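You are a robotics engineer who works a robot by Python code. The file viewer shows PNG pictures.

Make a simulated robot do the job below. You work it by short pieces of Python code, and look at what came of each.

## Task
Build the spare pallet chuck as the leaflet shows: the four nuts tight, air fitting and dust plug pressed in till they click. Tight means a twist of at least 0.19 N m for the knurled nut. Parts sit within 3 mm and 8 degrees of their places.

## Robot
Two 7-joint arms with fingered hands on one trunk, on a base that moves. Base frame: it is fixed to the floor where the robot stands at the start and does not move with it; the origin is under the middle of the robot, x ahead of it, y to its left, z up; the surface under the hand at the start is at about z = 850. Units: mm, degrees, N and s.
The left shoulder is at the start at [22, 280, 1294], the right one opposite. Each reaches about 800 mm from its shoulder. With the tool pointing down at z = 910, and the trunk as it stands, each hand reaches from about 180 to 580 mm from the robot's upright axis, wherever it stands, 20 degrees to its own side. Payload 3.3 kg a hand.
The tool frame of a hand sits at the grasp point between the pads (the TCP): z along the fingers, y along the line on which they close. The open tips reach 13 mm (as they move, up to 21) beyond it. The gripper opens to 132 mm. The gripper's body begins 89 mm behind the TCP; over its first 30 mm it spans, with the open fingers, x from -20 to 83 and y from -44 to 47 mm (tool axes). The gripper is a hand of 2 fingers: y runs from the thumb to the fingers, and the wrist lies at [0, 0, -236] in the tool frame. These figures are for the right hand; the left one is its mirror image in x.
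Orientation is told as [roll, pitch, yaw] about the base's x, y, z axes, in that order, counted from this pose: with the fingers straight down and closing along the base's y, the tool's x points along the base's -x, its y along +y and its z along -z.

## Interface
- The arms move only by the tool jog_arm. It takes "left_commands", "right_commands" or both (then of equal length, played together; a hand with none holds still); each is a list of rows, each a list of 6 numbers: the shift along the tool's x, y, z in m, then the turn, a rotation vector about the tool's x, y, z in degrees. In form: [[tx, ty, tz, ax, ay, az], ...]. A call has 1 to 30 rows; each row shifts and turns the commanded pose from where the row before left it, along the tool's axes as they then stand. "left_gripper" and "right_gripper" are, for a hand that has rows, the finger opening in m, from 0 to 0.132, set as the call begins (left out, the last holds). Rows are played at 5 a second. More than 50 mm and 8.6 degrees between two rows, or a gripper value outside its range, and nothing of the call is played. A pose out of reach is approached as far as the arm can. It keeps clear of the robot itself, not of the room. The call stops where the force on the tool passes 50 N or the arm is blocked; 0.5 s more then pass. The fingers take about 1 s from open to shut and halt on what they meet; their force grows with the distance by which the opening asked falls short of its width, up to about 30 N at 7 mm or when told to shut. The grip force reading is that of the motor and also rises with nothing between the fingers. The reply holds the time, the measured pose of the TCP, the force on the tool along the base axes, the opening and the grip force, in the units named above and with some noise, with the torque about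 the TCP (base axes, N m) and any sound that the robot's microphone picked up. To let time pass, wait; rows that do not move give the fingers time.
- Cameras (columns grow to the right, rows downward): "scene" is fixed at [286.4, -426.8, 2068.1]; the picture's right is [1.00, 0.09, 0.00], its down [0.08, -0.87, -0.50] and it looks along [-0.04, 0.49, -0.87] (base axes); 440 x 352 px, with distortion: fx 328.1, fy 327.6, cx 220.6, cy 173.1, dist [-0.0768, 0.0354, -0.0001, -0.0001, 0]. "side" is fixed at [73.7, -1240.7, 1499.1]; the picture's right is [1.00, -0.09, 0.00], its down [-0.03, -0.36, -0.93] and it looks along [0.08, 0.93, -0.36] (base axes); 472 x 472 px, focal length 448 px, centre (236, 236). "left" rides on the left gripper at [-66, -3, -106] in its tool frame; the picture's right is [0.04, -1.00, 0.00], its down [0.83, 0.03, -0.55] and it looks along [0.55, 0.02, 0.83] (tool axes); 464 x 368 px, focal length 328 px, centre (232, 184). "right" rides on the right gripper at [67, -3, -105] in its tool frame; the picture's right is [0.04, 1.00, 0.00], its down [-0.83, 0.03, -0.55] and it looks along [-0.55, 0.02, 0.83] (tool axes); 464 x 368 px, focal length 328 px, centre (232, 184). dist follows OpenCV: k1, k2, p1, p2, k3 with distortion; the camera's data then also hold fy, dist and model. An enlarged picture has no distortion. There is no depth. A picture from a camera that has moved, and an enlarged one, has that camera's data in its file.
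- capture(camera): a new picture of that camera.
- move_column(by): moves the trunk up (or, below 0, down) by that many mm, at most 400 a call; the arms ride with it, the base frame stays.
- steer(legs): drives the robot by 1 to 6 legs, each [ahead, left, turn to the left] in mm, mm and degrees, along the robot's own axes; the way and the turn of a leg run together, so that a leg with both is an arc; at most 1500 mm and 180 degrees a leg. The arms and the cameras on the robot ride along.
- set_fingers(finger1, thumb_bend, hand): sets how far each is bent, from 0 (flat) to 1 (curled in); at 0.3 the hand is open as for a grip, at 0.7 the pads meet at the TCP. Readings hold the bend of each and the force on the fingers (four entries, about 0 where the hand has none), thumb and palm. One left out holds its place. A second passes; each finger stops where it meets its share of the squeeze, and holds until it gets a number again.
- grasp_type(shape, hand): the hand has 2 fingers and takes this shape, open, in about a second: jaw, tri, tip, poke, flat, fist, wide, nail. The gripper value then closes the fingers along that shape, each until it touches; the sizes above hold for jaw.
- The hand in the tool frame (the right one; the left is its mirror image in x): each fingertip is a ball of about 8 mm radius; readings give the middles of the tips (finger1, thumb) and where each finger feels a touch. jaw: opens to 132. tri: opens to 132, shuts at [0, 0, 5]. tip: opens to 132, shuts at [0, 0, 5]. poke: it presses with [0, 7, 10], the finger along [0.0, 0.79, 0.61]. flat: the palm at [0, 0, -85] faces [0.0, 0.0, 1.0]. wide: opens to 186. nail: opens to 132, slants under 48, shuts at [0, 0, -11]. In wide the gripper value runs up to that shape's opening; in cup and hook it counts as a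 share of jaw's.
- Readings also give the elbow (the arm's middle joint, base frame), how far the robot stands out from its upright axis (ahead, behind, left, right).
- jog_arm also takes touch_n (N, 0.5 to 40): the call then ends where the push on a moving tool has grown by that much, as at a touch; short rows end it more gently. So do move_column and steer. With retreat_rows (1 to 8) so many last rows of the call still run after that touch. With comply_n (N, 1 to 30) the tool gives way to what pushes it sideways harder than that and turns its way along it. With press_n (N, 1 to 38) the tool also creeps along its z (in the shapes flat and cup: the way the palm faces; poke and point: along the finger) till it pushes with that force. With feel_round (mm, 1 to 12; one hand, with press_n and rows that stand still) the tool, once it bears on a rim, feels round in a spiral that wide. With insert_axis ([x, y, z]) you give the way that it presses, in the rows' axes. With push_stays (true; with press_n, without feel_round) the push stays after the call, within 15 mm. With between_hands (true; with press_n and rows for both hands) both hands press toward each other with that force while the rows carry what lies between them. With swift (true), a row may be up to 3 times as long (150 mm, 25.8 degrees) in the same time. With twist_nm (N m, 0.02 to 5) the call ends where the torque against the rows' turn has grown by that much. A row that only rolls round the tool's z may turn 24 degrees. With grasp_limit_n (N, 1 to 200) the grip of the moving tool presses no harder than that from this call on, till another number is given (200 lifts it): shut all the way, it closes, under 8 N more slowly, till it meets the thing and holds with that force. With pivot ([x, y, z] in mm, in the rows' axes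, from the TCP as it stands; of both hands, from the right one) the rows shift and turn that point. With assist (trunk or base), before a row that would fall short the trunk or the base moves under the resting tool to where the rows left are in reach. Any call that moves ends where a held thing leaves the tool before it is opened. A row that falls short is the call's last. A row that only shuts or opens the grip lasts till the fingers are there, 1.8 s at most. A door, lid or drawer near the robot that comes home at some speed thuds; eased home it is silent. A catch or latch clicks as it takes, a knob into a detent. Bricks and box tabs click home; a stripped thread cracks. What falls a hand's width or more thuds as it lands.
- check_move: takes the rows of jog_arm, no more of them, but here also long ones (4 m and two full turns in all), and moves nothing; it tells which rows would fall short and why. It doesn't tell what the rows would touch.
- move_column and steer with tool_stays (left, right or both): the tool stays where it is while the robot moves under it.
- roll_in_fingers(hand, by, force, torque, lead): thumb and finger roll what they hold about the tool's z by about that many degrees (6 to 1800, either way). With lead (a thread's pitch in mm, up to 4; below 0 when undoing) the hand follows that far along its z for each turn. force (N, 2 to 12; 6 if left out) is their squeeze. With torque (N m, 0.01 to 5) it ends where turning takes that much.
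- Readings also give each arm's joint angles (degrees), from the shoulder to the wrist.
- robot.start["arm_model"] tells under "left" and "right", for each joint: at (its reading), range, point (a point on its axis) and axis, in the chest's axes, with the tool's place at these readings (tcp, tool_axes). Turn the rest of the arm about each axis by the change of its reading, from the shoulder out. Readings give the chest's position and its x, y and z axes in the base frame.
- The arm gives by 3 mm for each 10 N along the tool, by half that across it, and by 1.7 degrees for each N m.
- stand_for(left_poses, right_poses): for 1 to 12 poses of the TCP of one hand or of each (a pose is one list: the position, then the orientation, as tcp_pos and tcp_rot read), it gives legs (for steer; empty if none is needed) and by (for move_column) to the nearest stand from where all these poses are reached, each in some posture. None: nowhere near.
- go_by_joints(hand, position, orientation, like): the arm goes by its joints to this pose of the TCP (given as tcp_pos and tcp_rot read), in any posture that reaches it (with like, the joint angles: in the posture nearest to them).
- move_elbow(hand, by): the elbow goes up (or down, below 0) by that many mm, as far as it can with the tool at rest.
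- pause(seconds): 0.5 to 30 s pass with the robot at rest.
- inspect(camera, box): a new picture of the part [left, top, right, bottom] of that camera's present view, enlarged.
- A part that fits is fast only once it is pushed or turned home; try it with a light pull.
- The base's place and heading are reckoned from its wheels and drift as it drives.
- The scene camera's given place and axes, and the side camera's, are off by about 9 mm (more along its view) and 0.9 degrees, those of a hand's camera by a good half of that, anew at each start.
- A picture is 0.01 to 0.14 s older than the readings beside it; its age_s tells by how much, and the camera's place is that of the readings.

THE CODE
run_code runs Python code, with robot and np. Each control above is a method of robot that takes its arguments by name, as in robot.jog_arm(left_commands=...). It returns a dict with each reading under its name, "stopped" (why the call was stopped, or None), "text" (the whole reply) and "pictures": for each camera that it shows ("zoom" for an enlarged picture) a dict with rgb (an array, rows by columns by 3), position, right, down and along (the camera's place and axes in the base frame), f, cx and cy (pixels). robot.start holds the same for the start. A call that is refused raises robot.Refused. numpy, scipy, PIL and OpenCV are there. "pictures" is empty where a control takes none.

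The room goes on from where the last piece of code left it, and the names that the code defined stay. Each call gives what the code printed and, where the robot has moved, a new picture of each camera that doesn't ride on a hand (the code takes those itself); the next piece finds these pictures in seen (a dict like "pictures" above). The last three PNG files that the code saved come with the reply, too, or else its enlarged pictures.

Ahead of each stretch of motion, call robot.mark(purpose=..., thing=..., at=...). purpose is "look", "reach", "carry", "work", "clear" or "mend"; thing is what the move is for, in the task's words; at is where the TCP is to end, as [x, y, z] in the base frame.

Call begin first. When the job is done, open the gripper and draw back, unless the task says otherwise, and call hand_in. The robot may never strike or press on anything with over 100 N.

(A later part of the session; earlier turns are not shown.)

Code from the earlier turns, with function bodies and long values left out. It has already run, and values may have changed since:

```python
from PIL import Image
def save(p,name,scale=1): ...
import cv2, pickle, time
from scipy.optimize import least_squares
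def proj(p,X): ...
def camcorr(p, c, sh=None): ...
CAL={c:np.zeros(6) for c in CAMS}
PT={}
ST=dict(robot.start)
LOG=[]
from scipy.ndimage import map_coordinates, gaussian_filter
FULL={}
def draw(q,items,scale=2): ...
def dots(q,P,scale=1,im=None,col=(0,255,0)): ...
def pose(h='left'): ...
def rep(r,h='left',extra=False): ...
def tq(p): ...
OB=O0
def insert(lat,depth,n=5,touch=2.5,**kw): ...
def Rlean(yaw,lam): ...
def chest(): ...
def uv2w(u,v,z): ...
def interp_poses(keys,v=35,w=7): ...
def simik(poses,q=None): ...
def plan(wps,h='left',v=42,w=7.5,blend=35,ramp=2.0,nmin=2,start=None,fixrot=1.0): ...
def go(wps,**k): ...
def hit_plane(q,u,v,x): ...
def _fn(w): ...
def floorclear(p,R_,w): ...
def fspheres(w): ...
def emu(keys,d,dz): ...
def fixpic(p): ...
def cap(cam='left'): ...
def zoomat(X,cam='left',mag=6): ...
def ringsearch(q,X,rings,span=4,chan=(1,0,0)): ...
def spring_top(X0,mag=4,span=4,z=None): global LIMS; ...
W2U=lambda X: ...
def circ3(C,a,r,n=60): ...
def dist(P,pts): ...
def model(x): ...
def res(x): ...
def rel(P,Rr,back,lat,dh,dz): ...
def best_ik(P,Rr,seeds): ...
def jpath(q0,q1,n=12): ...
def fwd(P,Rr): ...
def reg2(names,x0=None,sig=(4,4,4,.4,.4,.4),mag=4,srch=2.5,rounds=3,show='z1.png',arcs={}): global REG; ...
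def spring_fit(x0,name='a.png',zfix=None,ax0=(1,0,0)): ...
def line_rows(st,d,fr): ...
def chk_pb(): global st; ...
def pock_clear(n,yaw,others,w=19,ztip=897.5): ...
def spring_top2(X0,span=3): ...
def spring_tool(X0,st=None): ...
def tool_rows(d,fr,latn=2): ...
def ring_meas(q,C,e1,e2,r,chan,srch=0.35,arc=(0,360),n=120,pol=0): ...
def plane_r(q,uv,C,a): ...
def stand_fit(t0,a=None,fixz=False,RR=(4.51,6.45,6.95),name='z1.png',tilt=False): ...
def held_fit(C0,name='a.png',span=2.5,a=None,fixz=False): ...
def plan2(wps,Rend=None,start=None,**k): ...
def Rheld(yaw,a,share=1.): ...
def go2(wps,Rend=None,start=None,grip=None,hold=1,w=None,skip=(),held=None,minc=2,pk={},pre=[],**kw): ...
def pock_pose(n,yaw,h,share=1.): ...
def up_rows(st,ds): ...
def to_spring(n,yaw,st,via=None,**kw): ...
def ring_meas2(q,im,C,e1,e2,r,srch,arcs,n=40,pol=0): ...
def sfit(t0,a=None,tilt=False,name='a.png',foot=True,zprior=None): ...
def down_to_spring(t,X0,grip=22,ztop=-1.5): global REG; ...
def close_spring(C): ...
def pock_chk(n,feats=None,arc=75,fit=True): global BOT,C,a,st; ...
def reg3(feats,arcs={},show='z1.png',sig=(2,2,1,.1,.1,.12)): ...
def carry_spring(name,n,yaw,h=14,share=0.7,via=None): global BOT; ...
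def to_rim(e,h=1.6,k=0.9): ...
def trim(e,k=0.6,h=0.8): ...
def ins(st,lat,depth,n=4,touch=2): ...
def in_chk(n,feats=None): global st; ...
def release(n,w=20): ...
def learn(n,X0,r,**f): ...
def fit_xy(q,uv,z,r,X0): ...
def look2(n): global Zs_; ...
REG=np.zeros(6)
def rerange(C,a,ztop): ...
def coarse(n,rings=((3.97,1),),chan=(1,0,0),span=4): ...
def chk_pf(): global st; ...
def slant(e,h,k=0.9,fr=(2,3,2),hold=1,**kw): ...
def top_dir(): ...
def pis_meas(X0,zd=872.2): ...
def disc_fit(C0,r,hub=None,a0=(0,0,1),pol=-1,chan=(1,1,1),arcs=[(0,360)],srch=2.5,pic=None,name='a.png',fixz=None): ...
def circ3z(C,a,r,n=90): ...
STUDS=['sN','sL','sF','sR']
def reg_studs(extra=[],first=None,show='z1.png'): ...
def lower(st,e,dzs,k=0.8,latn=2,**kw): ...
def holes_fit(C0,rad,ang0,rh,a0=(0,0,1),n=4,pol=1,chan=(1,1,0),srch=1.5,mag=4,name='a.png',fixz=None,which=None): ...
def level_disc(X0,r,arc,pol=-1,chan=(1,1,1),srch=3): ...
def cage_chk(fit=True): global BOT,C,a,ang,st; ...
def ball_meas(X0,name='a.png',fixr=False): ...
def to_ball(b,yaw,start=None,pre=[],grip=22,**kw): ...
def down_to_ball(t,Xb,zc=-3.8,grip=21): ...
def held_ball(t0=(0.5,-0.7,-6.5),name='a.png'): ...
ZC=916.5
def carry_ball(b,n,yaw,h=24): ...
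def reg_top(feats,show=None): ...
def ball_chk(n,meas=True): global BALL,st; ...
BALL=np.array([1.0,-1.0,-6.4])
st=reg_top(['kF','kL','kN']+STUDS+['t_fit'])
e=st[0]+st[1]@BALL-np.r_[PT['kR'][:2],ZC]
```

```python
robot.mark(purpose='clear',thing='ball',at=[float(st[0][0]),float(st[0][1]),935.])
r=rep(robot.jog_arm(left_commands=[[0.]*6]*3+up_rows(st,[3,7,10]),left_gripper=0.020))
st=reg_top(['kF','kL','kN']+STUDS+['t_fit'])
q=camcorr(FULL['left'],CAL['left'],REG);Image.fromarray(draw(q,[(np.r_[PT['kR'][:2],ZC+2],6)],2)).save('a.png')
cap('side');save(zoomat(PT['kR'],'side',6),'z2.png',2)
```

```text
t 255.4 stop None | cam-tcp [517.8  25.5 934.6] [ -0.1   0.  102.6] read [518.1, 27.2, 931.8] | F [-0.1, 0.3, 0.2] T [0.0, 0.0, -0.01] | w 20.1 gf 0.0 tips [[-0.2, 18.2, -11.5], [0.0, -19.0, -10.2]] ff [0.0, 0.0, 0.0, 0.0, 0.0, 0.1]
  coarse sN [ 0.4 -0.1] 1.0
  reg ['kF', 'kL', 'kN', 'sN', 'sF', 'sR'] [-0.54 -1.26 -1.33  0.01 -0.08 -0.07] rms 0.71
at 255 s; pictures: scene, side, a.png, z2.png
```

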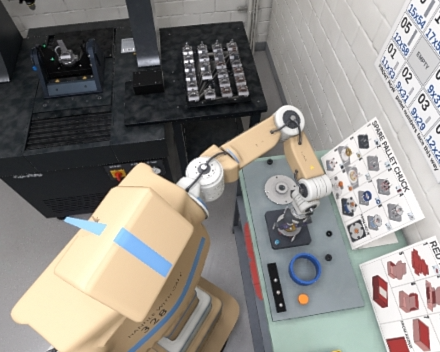

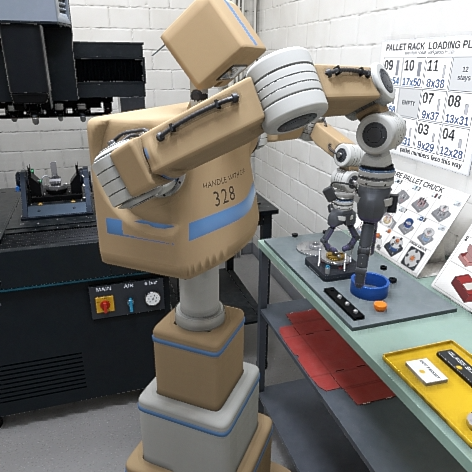

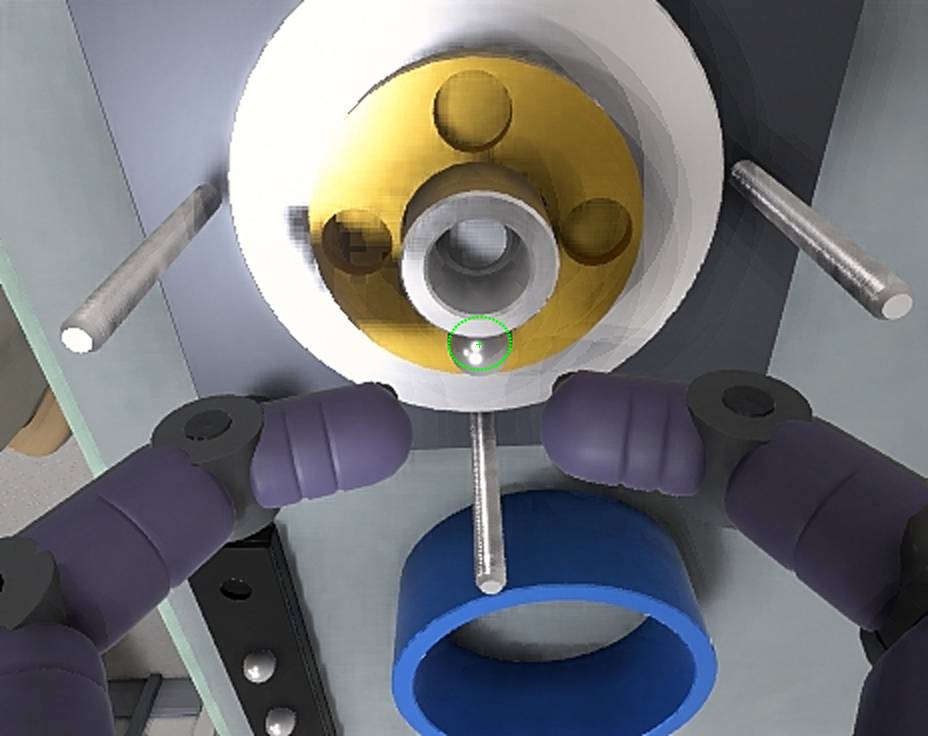

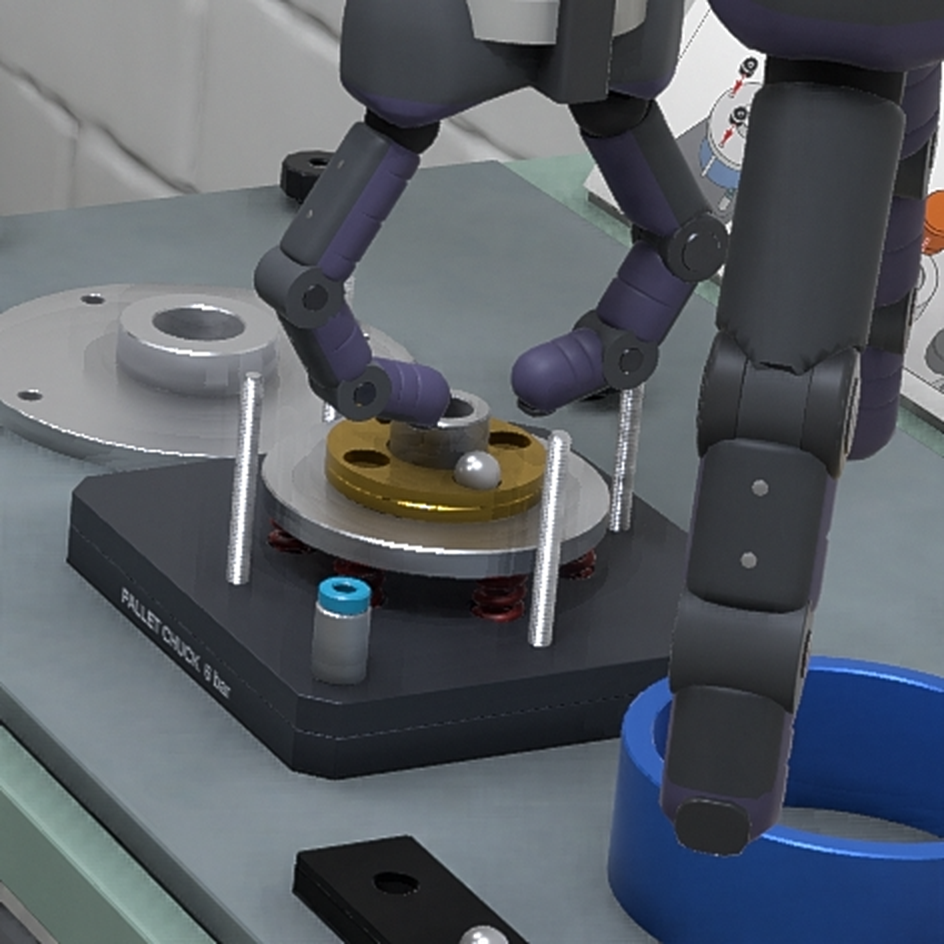

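```python
OB['in_kR']=(PT['kR'][:2],6,922)
r=to_ball('b2',150,start=st,pre=up_rows(st,[12]))
tz,ts,Xb=ball_meas(PT['b2'])
```

```text
t 258.3 stop None | cam-tcp [ 466.3 -159.1  888.4] [ -0.1   0.  150.2] read [465.3, -157.0, 883.4] | F [0.5, -0.4, 0.2] T [0.01, 0.02, 0.02] | w 21.7 gf 0.0 tips [[-0.4, 19.1, -11.2], [0.5, -19.7, -11.5]] ff [0.1, 0.0, 0.0, 0.1, 0.0, 0.0]
   rows 12 clear (12.1, 'sN', 0) err [-1.3  0.9  2.4] q [81.7, 38.4, -112.6, 112.0, -66.3, -16.7, 68.8]
  ball at its height [ 2.51 -2.22  9.98] by size [ 0.88 -2.19  7.56] r 6.12 e 0.014
at 258 s; pictures: scene, side, a.png
```

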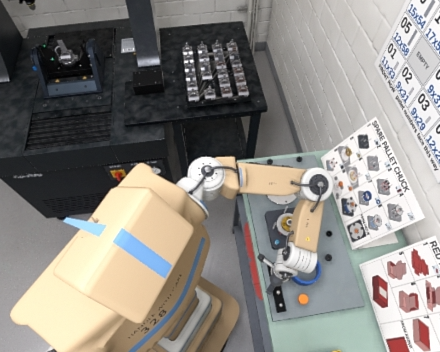

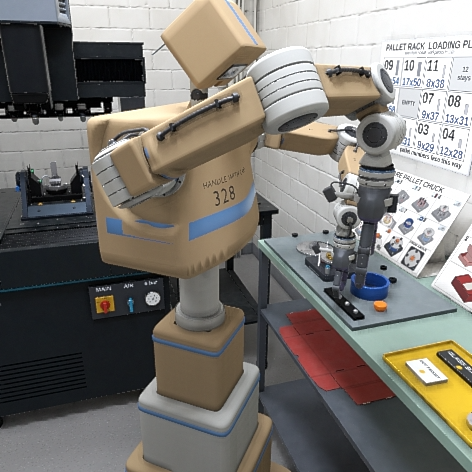

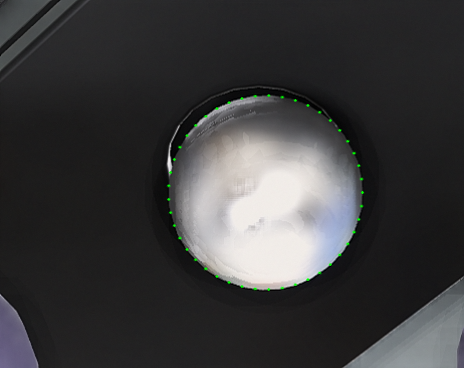

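```python
tz,ts,Xb=down_to_ball(0.3*tz+0.7*ts,Xb)
import re
for t in LOG[-16:]:
    m=re.search(r'left_tcp_pos: (.*)',t);w=re.search(r'left_gripper_width: (.*)',t);f=re.search(r'left_contact_force: (.*)',t)
    print(t.split('\n')[0],m and m.group(1),w and w.group(1),f and f.group(1))
```

```text
t 259.3 stop None | cam-tcp [ 468.  -158.7  875.5] [ -0.   -0.1 150.1] read [469.1, -157.6, 872.8] | F [0.5, 0.3, 0.0] T [-0.01, 0.02, -0.07] | w 21.7 gf 0.0 tips [[-0.4, 19.1, -11.2], [0.3, -19.0, -11.3]] ff [0.1, 0.1, 0.1, 0.0, 0.0, 0.1]
  ball at its height [ 0.54 -1.13 -2.95] by size [-0.63 -1.13 -4.52] r 6.08 e 0.016
t: 235.8 [515.3, 44.0, 965.4] 56.7 [0.7, -0.2, 0.1]
t: 236.7 [515.3, 43.9, 965.4] 131.2 [-0.2, 0.8, -0.3]
t: 239.0 [457.9, -115.7, 878.6] 24.6 [0.4, 1.2, 0.5]
t: 240.0 [458.0, -116.2, 874.0] 20.3 [0.6, 0.4, 0.2]
t: 241.3 [458.3, -117.0, 868.9] 20.3 [-0.3, 0.0, 0.5]
t: 243.0 [458.8, -116.6, 868.5] 21.4 [0.4, 1.5, 3.4]
t: 244.1 [459.3, -115.4, 868.1] 9.0 [0.3, -1.1, 1.2]
t: 245.3 [458.0, -115.5, 877.4] 8.0 [-0.4, 0.0, -0.2]
t: 246.8 [457.2, -115.5, 876.1] 5.0 [0.0, 0.2, 0.5]
t: 247.8 [457.2, -115.5, 876.1] 5.0 [0.1, -0.4, 0.4]
t: 250.7 [519.9, 25.8, 934.2] 5.1 [0.2, 0.5, -1.0]
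t: 252.0 [518.4, 29.3, 917.3] 4.5 [1.1, -0.7, 0.3]
t: 253.0 [518.2, 27.7, 913.2] 4.5 [-0.1, 1.2, -0.7]
t: 255.4 [518.1, 27.2, 931.8] 20.1 [-0.1, 0.3, 0.2]
t: 258.3 [465.3, -157.0, 883.4] 21.7 [0.5, -0.4, 0.2]
t: 259.3 [469.1, -157.6, 872.8] 21.7 [0.5, 0.3, 0.0]
at 259 s; pictures: scene, side, a.png, z1.png
```

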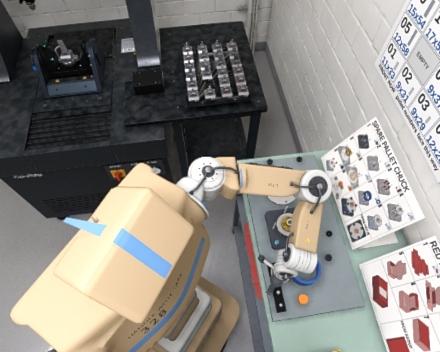

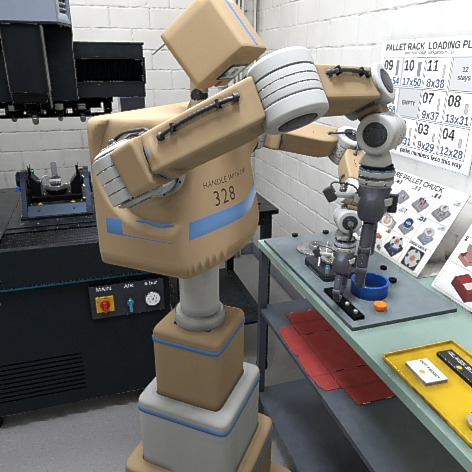

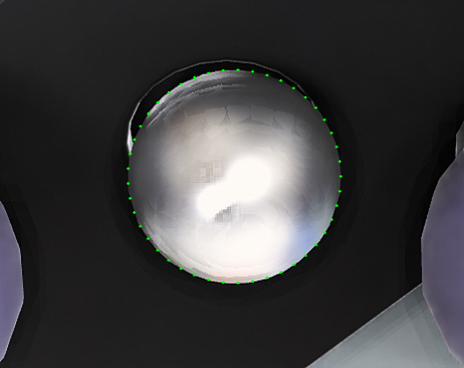

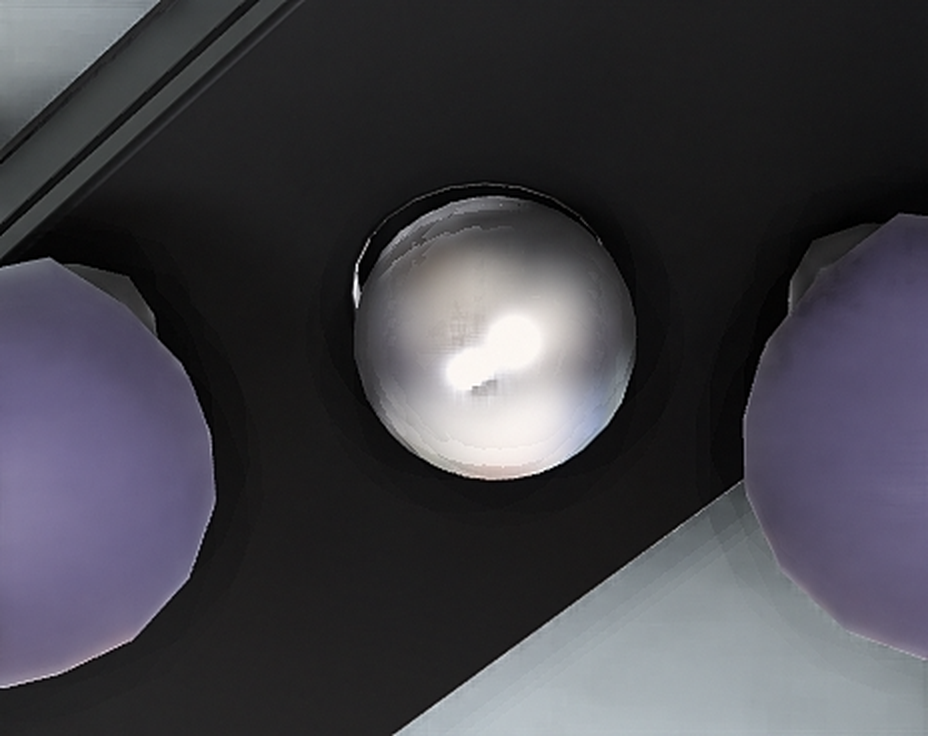

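```python
r=rep(robot.jog_arm(left_commands=tool_rows([0,-0.4,3.2],[1,1],2)+[[0.]*6]*6,press_n=3))
tz,ts,Xb=ball_meas(Xb)
```

```text
t 261.1 stop None | cam-tcp [ 468.  -159.2  872.2] [ -0.1  -0.1 150. ] read [468.9, -156.5, 870.0] | F [-1.4, -0.3, 2.7] T [-0.02, 0.02, 0.0] | w 21.0 gf 0.2 tips [[0.2, 18.5, -11.4], [0.3, -19.0, -11.3]] ff [1.7, 0.1, 0.0, 0.0, 1.3, 0.0]
   >> left_mean force: [-0.18, 0.17, 3.64]
   >> left_touch: [[0.1, 17.2, -2.9], [-0.2, -19.6, -3.4]]
  ball at its height [-0.81 -0.84 -6.23] by size [-2.65 -0.85 -8.66] r 6.16 e 0.061
at 261 s; pictures: scene, side, a.png
```

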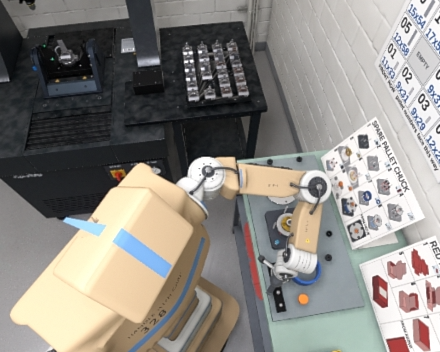

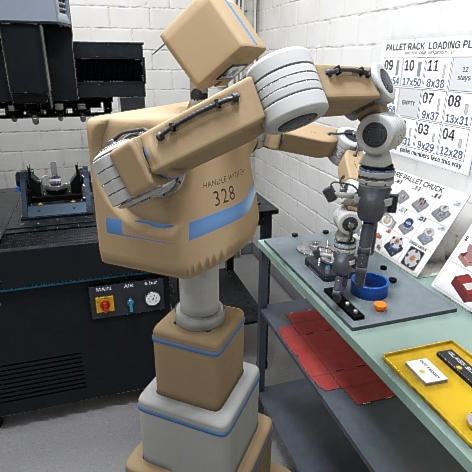

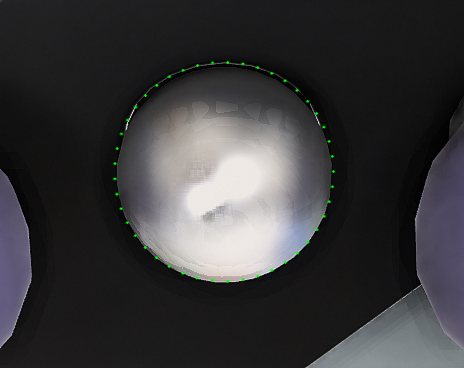

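```python
def ball_ray(t0,name='a.png',arcs=((-20,200),)):
    p,R_=pose();z=zoomat(p+R_@np.array(t0),'left',6);q=tq(z);im=gaussian_filter(np.asarray(z['rgb']).astype(float),(0.8,0.8,0)).mean(-1);X=np.array(t0,float);o=q['position'];r_=5.97
    for sr in (1.5,0.8,0.4,0.3):
        d=(X-o)/np.linalg.norm(X-o);e1=np.cross(q['down'],d);e1/=np.linalg.norm(e1);e2=np.cross(d,e1)
        an=np.radians(np.concatenate([np.arange(a,b,3.) for a,b in arcs]));N=np.cos(an)[:,None]*e1+np.sin(an)[:,None]*e2;s=np.linspace(-sr,sr,41)
        uv=proj(q,(X+N[:,None]*(r_+s)[None,:,None]).reshape(-1,3))-0.5
        V=map_coordinates(im,[uv[:,1],uv[:,0]],order=1,mode='nearest').reshape(len(an),-1);off=s[(-np.gradient(V,axis=1)).argmax(1)]
        so=least_squares(lambda x:off-(np.cos(an)*x[0]+np.sin(an)*x[1]+x[2]),np.zeros(3),loss='cauchy',f_scale=0.05);X=X+e1*so.x[0]+e2*so.x[1];r_+=so.x[2]
    Image.fromarray(cv2.resize(dots(q,X+N*r_),None,fx=2,fy=2)).save(name)
    f=lambda zz:o+(X-o)*(zz-o[2])/(X[2]-o[2]);Xs=o+(X-o)*5.97/r_
    print('  ball at z=-7',f(-7).round(2),'by size',Xs.round(2));return f,Xs
f,Xs=ball_ray((-0.8,-0.85,-6.2))
save(zoomat(pose()[0]+pose()[1]@np.array([0,0,-6.]),'left',4),'z1.png',2)
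```

```text
ball at z=-7 [-1.17 -0.85 -7.  ] by size [-1.33 -0.85 -7.21]
at 261 s; pictures: a.png, z1.png
```

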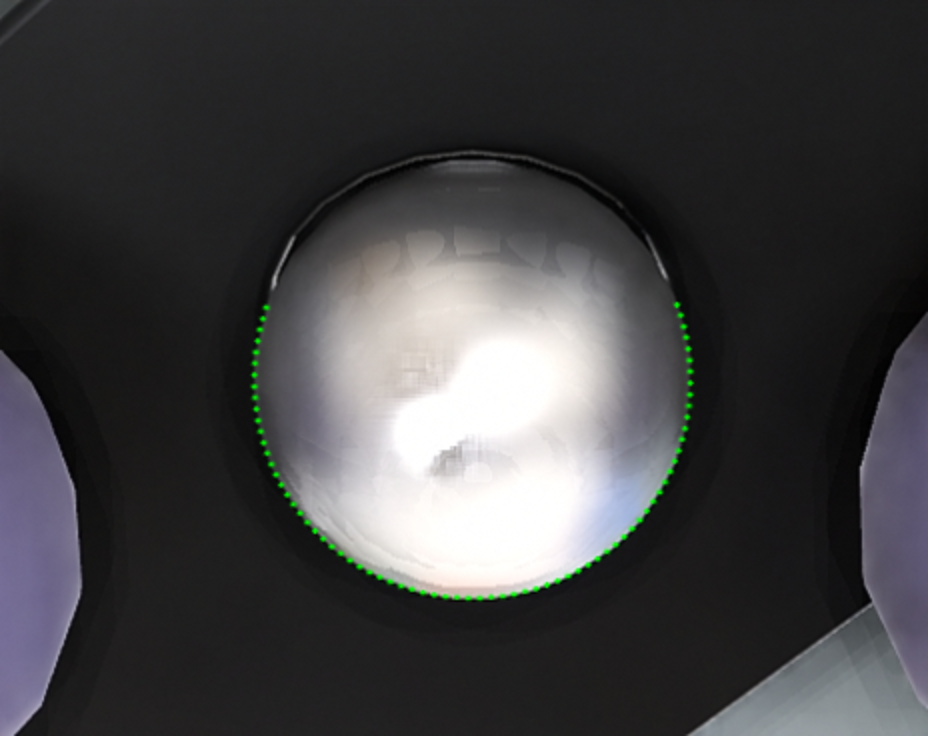

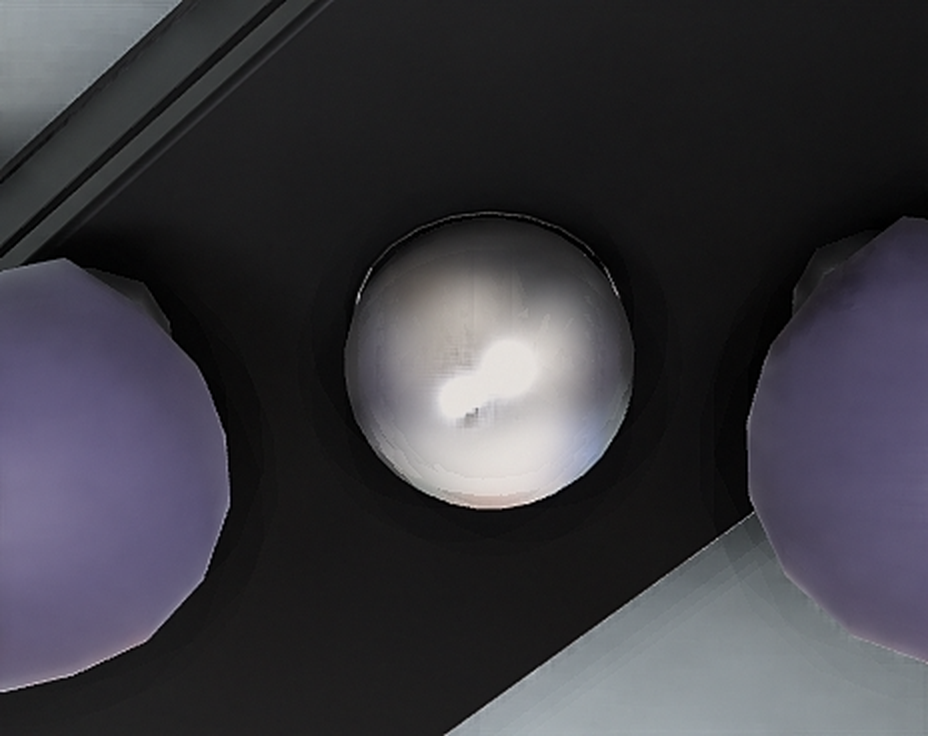

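```python
r=rep(robot.jog_arm(left_commands=tool_rows([-1.1,0,0],[1,1],2)+[[0.]*6],press_n=2))
f,Xs=ball_ray((0,-0.85,-7))
if abs(f(-7)[0]-0.5)<1.1:
    r=rep(robot.jog_arm(left_commands=[[0.]*6]*3,left_gripper=0,grasp_limit_n=5,press_n=3))
    save(zoomat(pose()[0]+pose()[1]@np.array([0,0,-6.]),'left',4),'z1.png',2)
```

```text
t 261.9 stop None | cam-tcp [ 467.1 -158.5  871.9] [ -0.    0.1 150.1] read [467.9, -156.5, 869.9] | F [0.7, -0.7, 2.8] T [-0.02, 0.02, 0.04] | w 20.2 gf 0.0 tips [[0.0, 18.0, -10.2], [0.3, -19.0, -11.3]] ff [2.6, 0.1, 0.0, 0.1, 0.8, 0.0]
   >> left_touch: [[-0.2, 14.7, -3.6], [0.1, -18.8, -3.6]]
  ball at z=-7 [-1.23 -0.83 -7.  ] by size [-0.84 -0.83 -6.49]
at 262 s; pictures: scene, side, a.png
```

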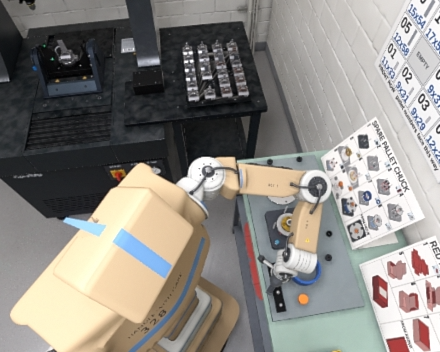

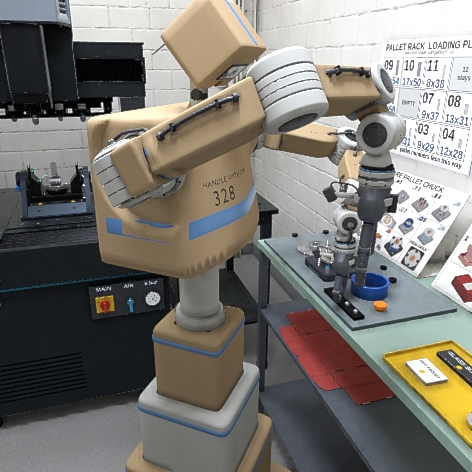

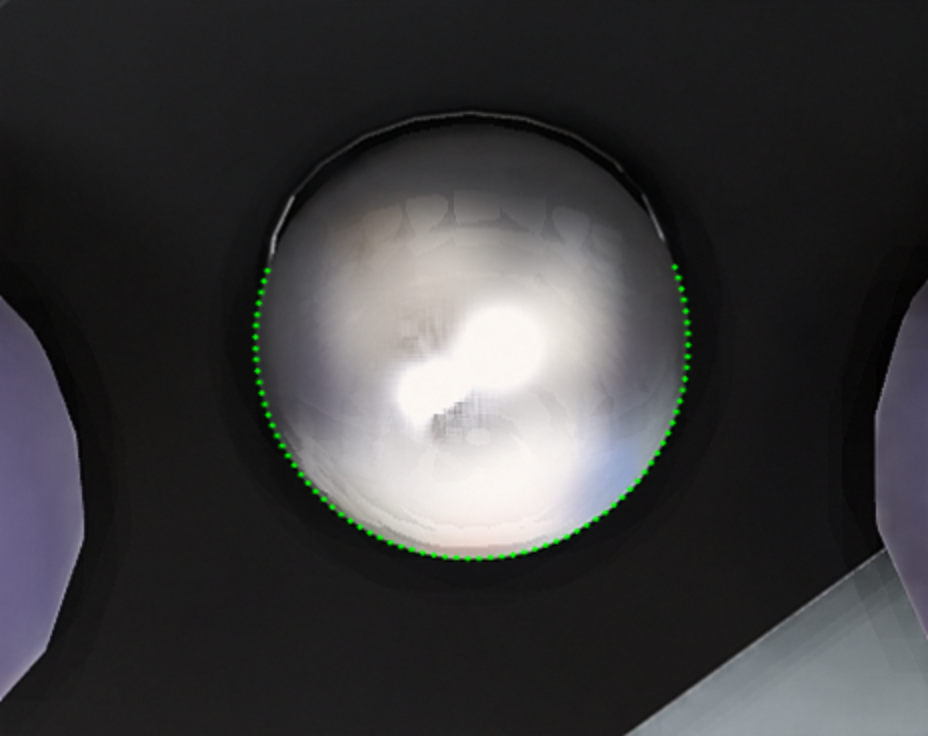

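```python
r=rep(robot.jog_arm(left_commands=tool_rows([-0.3,0,0],[1],1)+[[0.]*6]*2,left_gripper=0,grasp_limit_n=5,press_n=3))
Xx,Xs=held_ball()
```

```text
t 263.5 stop None | cam-tcp [ 466.2 -157.3  871.9] [ -0.1  -0.1 150.1] read [468.0, -155.2, 869.0] | F [0.0, 0.1, 1.5] T [0.02, 0.01, 0.03] | w 10.9 gf 5.2 tips [[0.0, 15.0, -10.9], [0.2, -11.5, -12.0]] ff [0.9, 0.0, 0.1, 0.1, 2.1, 0.0]
   >> left_mean force: [0.51, 1.0, 2.81]
   >> left_touch: [[0.2, 14.3, -4.2], [0.3, -5.8, -7.5]]
  held ball: on pinch plane [ 0.5   1.02 -7.66] by size [ 1.16  1.04 -6.82]
at 264 s; pictures: scene, side, a.png
```

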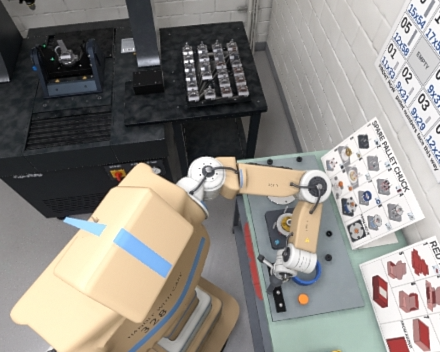

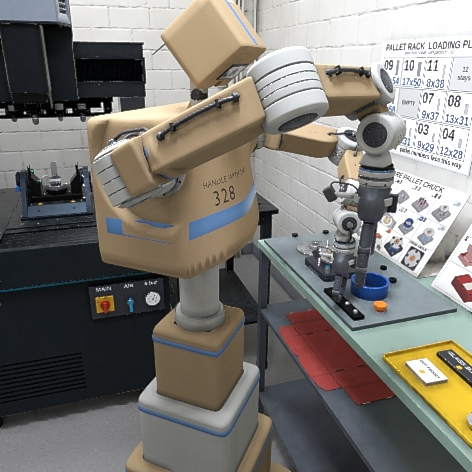

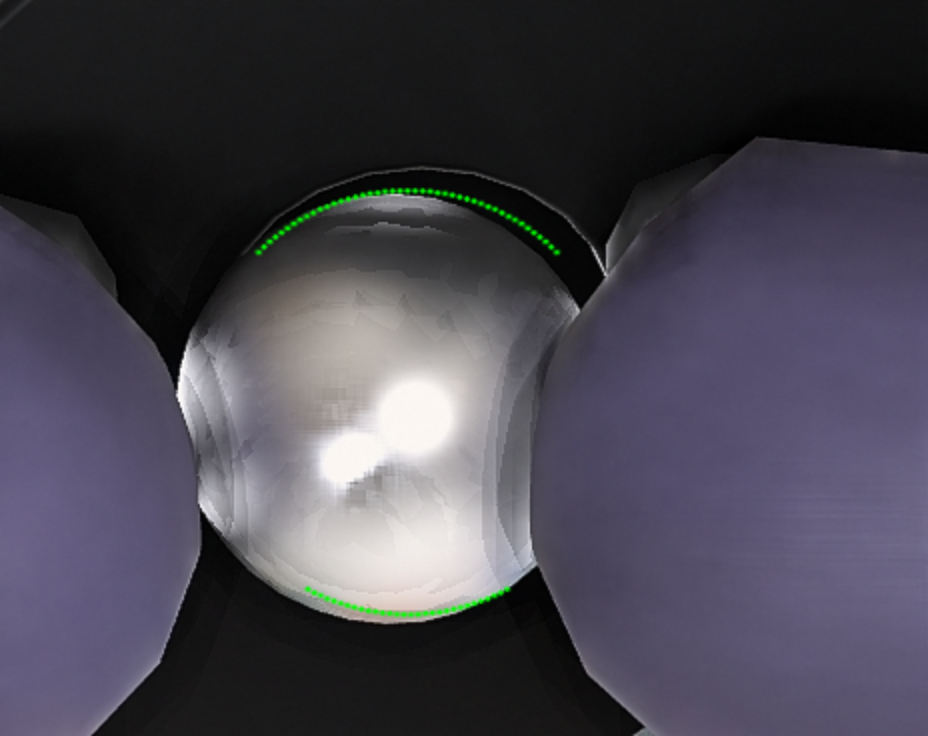

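```python
robot.mark(purpose='carry',thing='ball',at=[float(PT['kL'][0]),float(PT['kL'][1]),ZC-3])
r=rep(robot.jog_arm(left_commands=tool_rows([0,0,-1.0],[1],1)+[[0.]*6]*7))
Xx,Xs=held_ball()
```

```text
t 265.3 stop None | cam-tcp [ 465.9 -158.3  873. ] [ -0.1   0.  150.1] read [466.3, -156.2, 871.4] | F [1.3, 0.2, 1.5] T [0.02, 0.01, 0.02] | w 7.8 gf 5.1 tips [[0.5, 12.1, -11.4], [-0.6, -9.8, -11.2]] ff [3.5, 0.0, 0.0, 0.0, 4.1, 0.0]
   >> left_mean force: [0.71, 0.26, 0.98]
   >> left_touch: [[0.6, 7.1, -7.0], [1.3, -3.8, -7.1]]
  held ball: on pinch plane [ 0.5   0.57 -7.05] by size [ 0.69  0.57 -6.8 ]
at 265 s; pictures: scene, side, a.png
```

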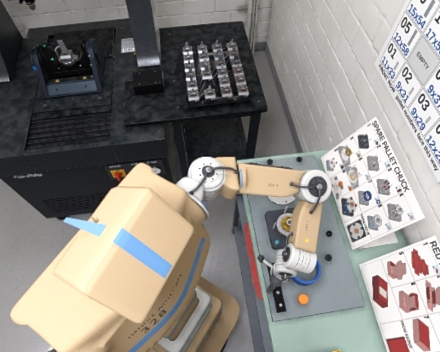

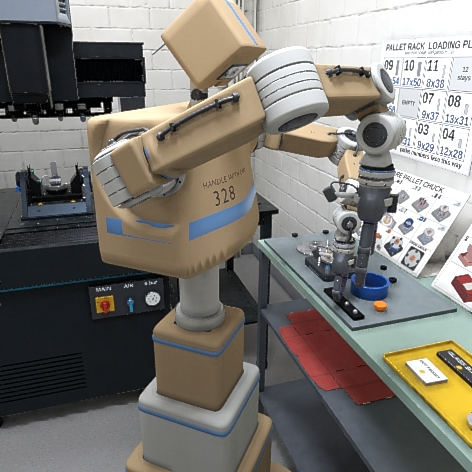

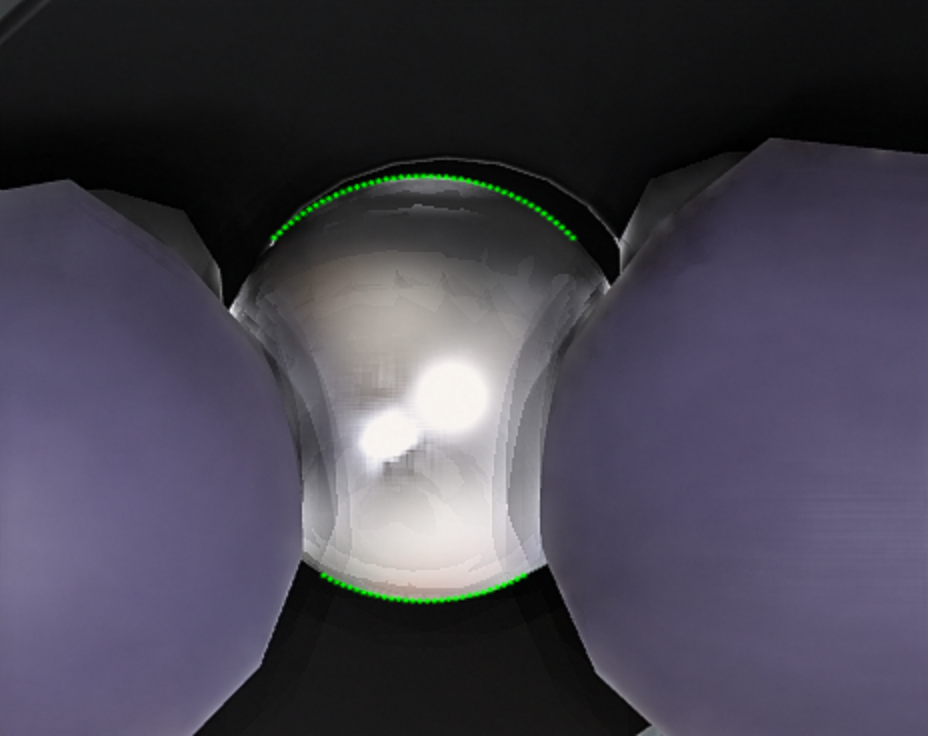

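```python
r=rep(robot.jog_arm(left_commands=[[0,0,-d/1000,0,0,0] for d in (1,2,2.5,3)]+[[0.]*6]*4))
Xx,Xs=held_ball()
```

```text
t 267.2 stop None | cam-tcp [ 466.7 -158.8  881.1] [ -0.1  -0.  150. ] read [469.0, -156.0, 879.8] | F [-0.4, -0.1, -0.3] T [0.02, -0.01, 0.01] | w 7.2 gf 5.2 tips [[0.5, 12.1, -11.4], [-0.6, -9.8, -11.2]] ff [3.3, 0.0, 0.1, 0.1, 3.3, 0.0]
   >> left_mean force: [-0.23, -0.02, -0.09]
   >> left_touch: [[0.4, 6.5, -5.7], [1.3, -4.2, -6.1]]
  held ball: on pinch plane [ 0.5   0.7  -6.63] by size [ 0.84  0.71 -6.18]
at 267 s; pictures: scene, side, a.png
```

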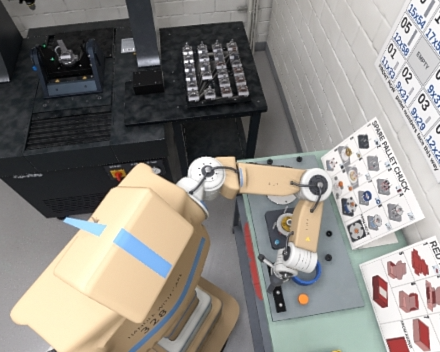

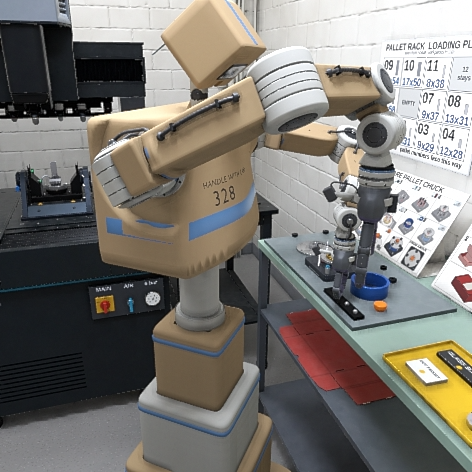

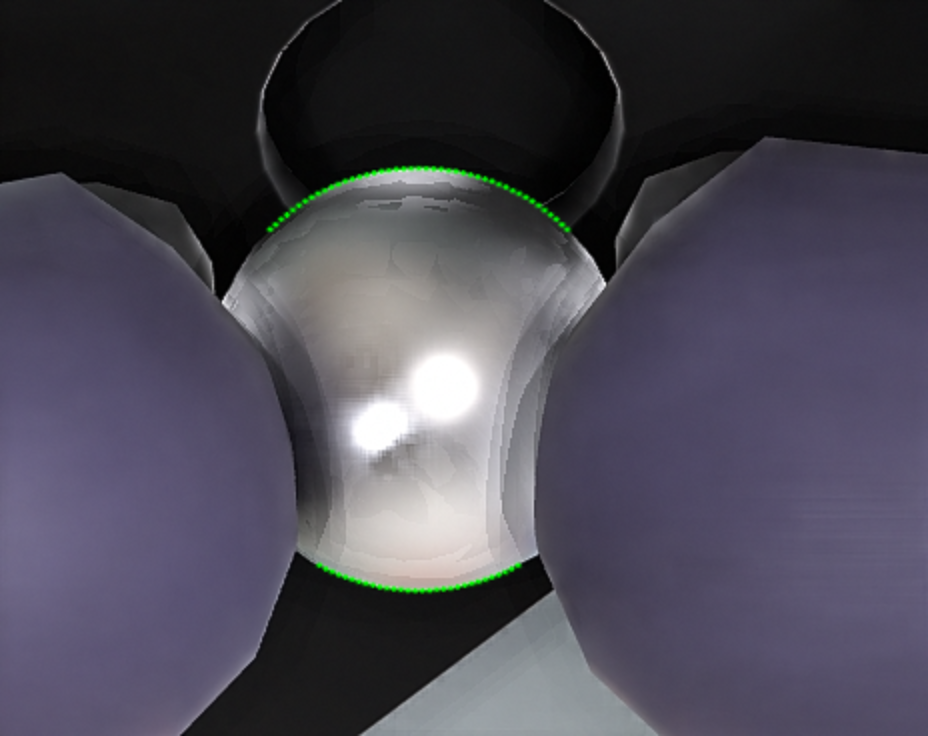

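```python
BALL=np.array([0.8,0.3,-6.3])
r=carry_ball('b2','kL',102.45)
e=ball_chk('kL')
```

```text
t 270.3 stop None | cam-tcp [509.6  69.6 934.4] [  0.4   0.  102.4] read [511.6, 69.2, 932.5] | F [0.3, 0.0, -0.2] T [0.02, 0.03, -0.02] | w 7.4 gf 5.0 tips [[0.5, 12.1, -11.4], [-0.6, -9.8, -11.2]] ff [4.0, 0.1, 0.0, 0.0, 4.0, 0.0]
   >> left_touch: [[0.9, 6.6, -5.9], [0.9, -4.8, -6.1]]
   rows 15 clear (4.7, 'pis', 13) err [-0.7  2.7  0.2] q [93.3, 84.7, -115.1, 114.5, -69.7, -8.6, -22.3]
  held ball: on pinch plane [ 0.5   0.44 -6.83] by size [ 0.88  0.44 -6.34]
  coarse t_fit [ 0.6 -1.7] 0.86
  reg ['kL', 'sL', 'sR', 't_fit'] [ 0.63 -2.39 -0.66 -0.04  0.02 -0.04] rms 0.63
  ball-pocket [-0.1   0.23 23.55] tool [ -0.22   0.23 -23.55]
at 270 s; pictures: scene, side, z2.png, a.png
```

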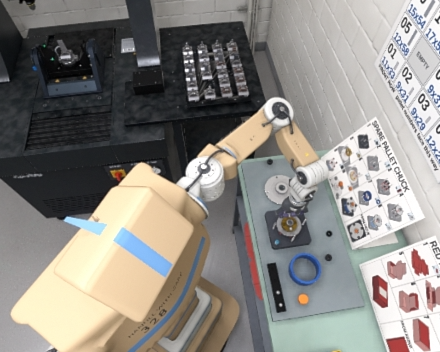

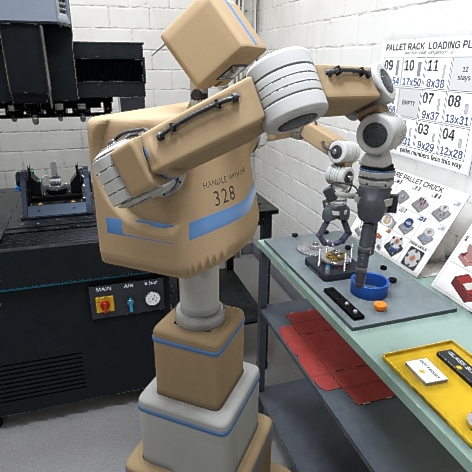

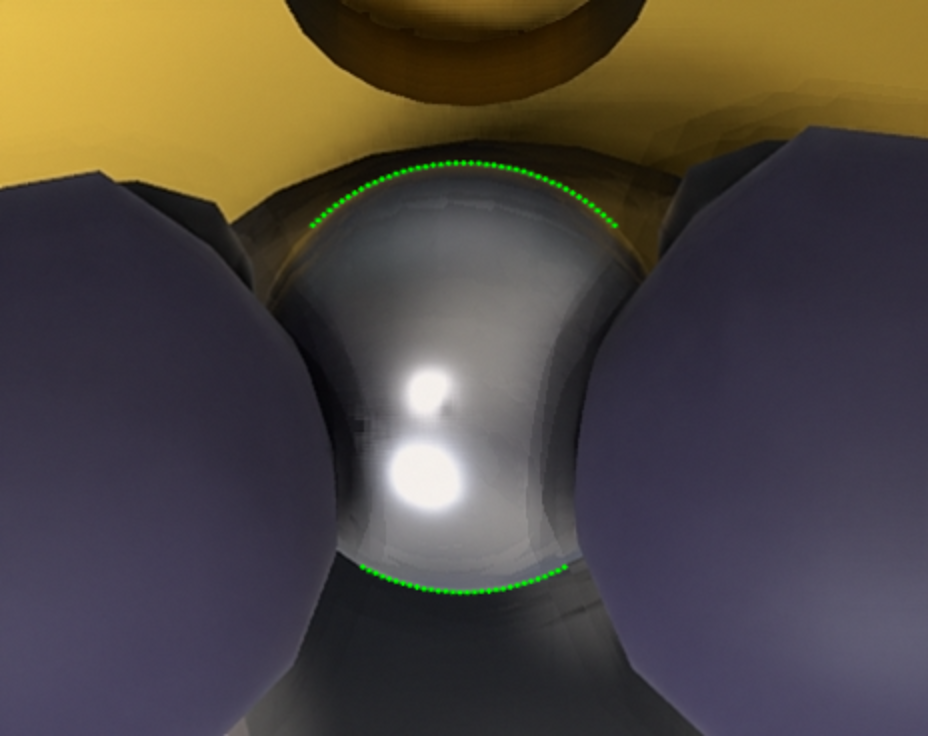

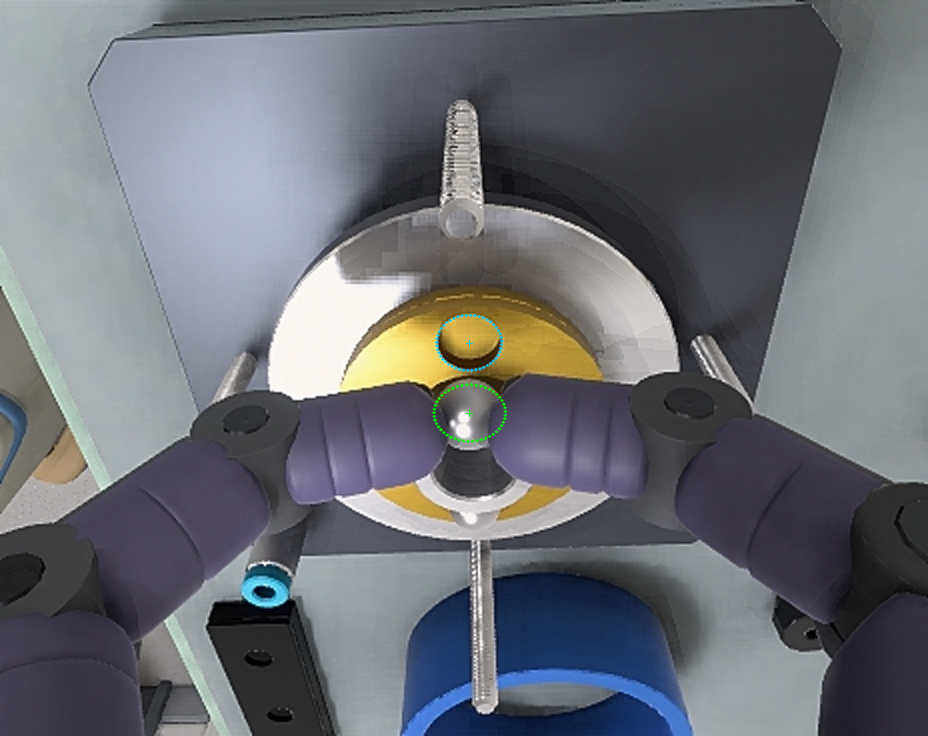

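```python
r=slant(e,8.5,0.0,fr=(2,3,2,1))
e=ball_chk('kL')
```

```text
t 271.6 stop None | cam-tcp [509.5  68.2 919.5] [  0.3   0.1 102.4] read [511.0, 69.3, 916.7] | F [0.0, -0.1, -0.4] T [0.02, 0.03, -0.03] | w 7.4 gf 4.8 tips [[0.5, 12.1, -11.4], [-0.6, -9.8, -11.2]] ff [3.9, 0.1, 0.1, 0.0, 3.9, 0.1]
   >> left_touch: [[0.4, 6.9, -6.1], [0.7, -4.6, -6.3]]
  held ball: on pinch plane [ 0.5   0.43 -6.82] by size [ 0.99  0.44 -6.2 ]
  coarse t_fit [1.3 0.3] 0.83
  reg ['kL', 'kN', 'sL', 't_fit'] [ 0.79 -0.56 -0.47 -0.03 -0.04  0.09] rms 0.86
  ball-pocket [0.23 0.66 8.87] tool [-0.58 -0.32 -8.88]
at 272 s; pictures: scene, side, z2.png, a.png
```

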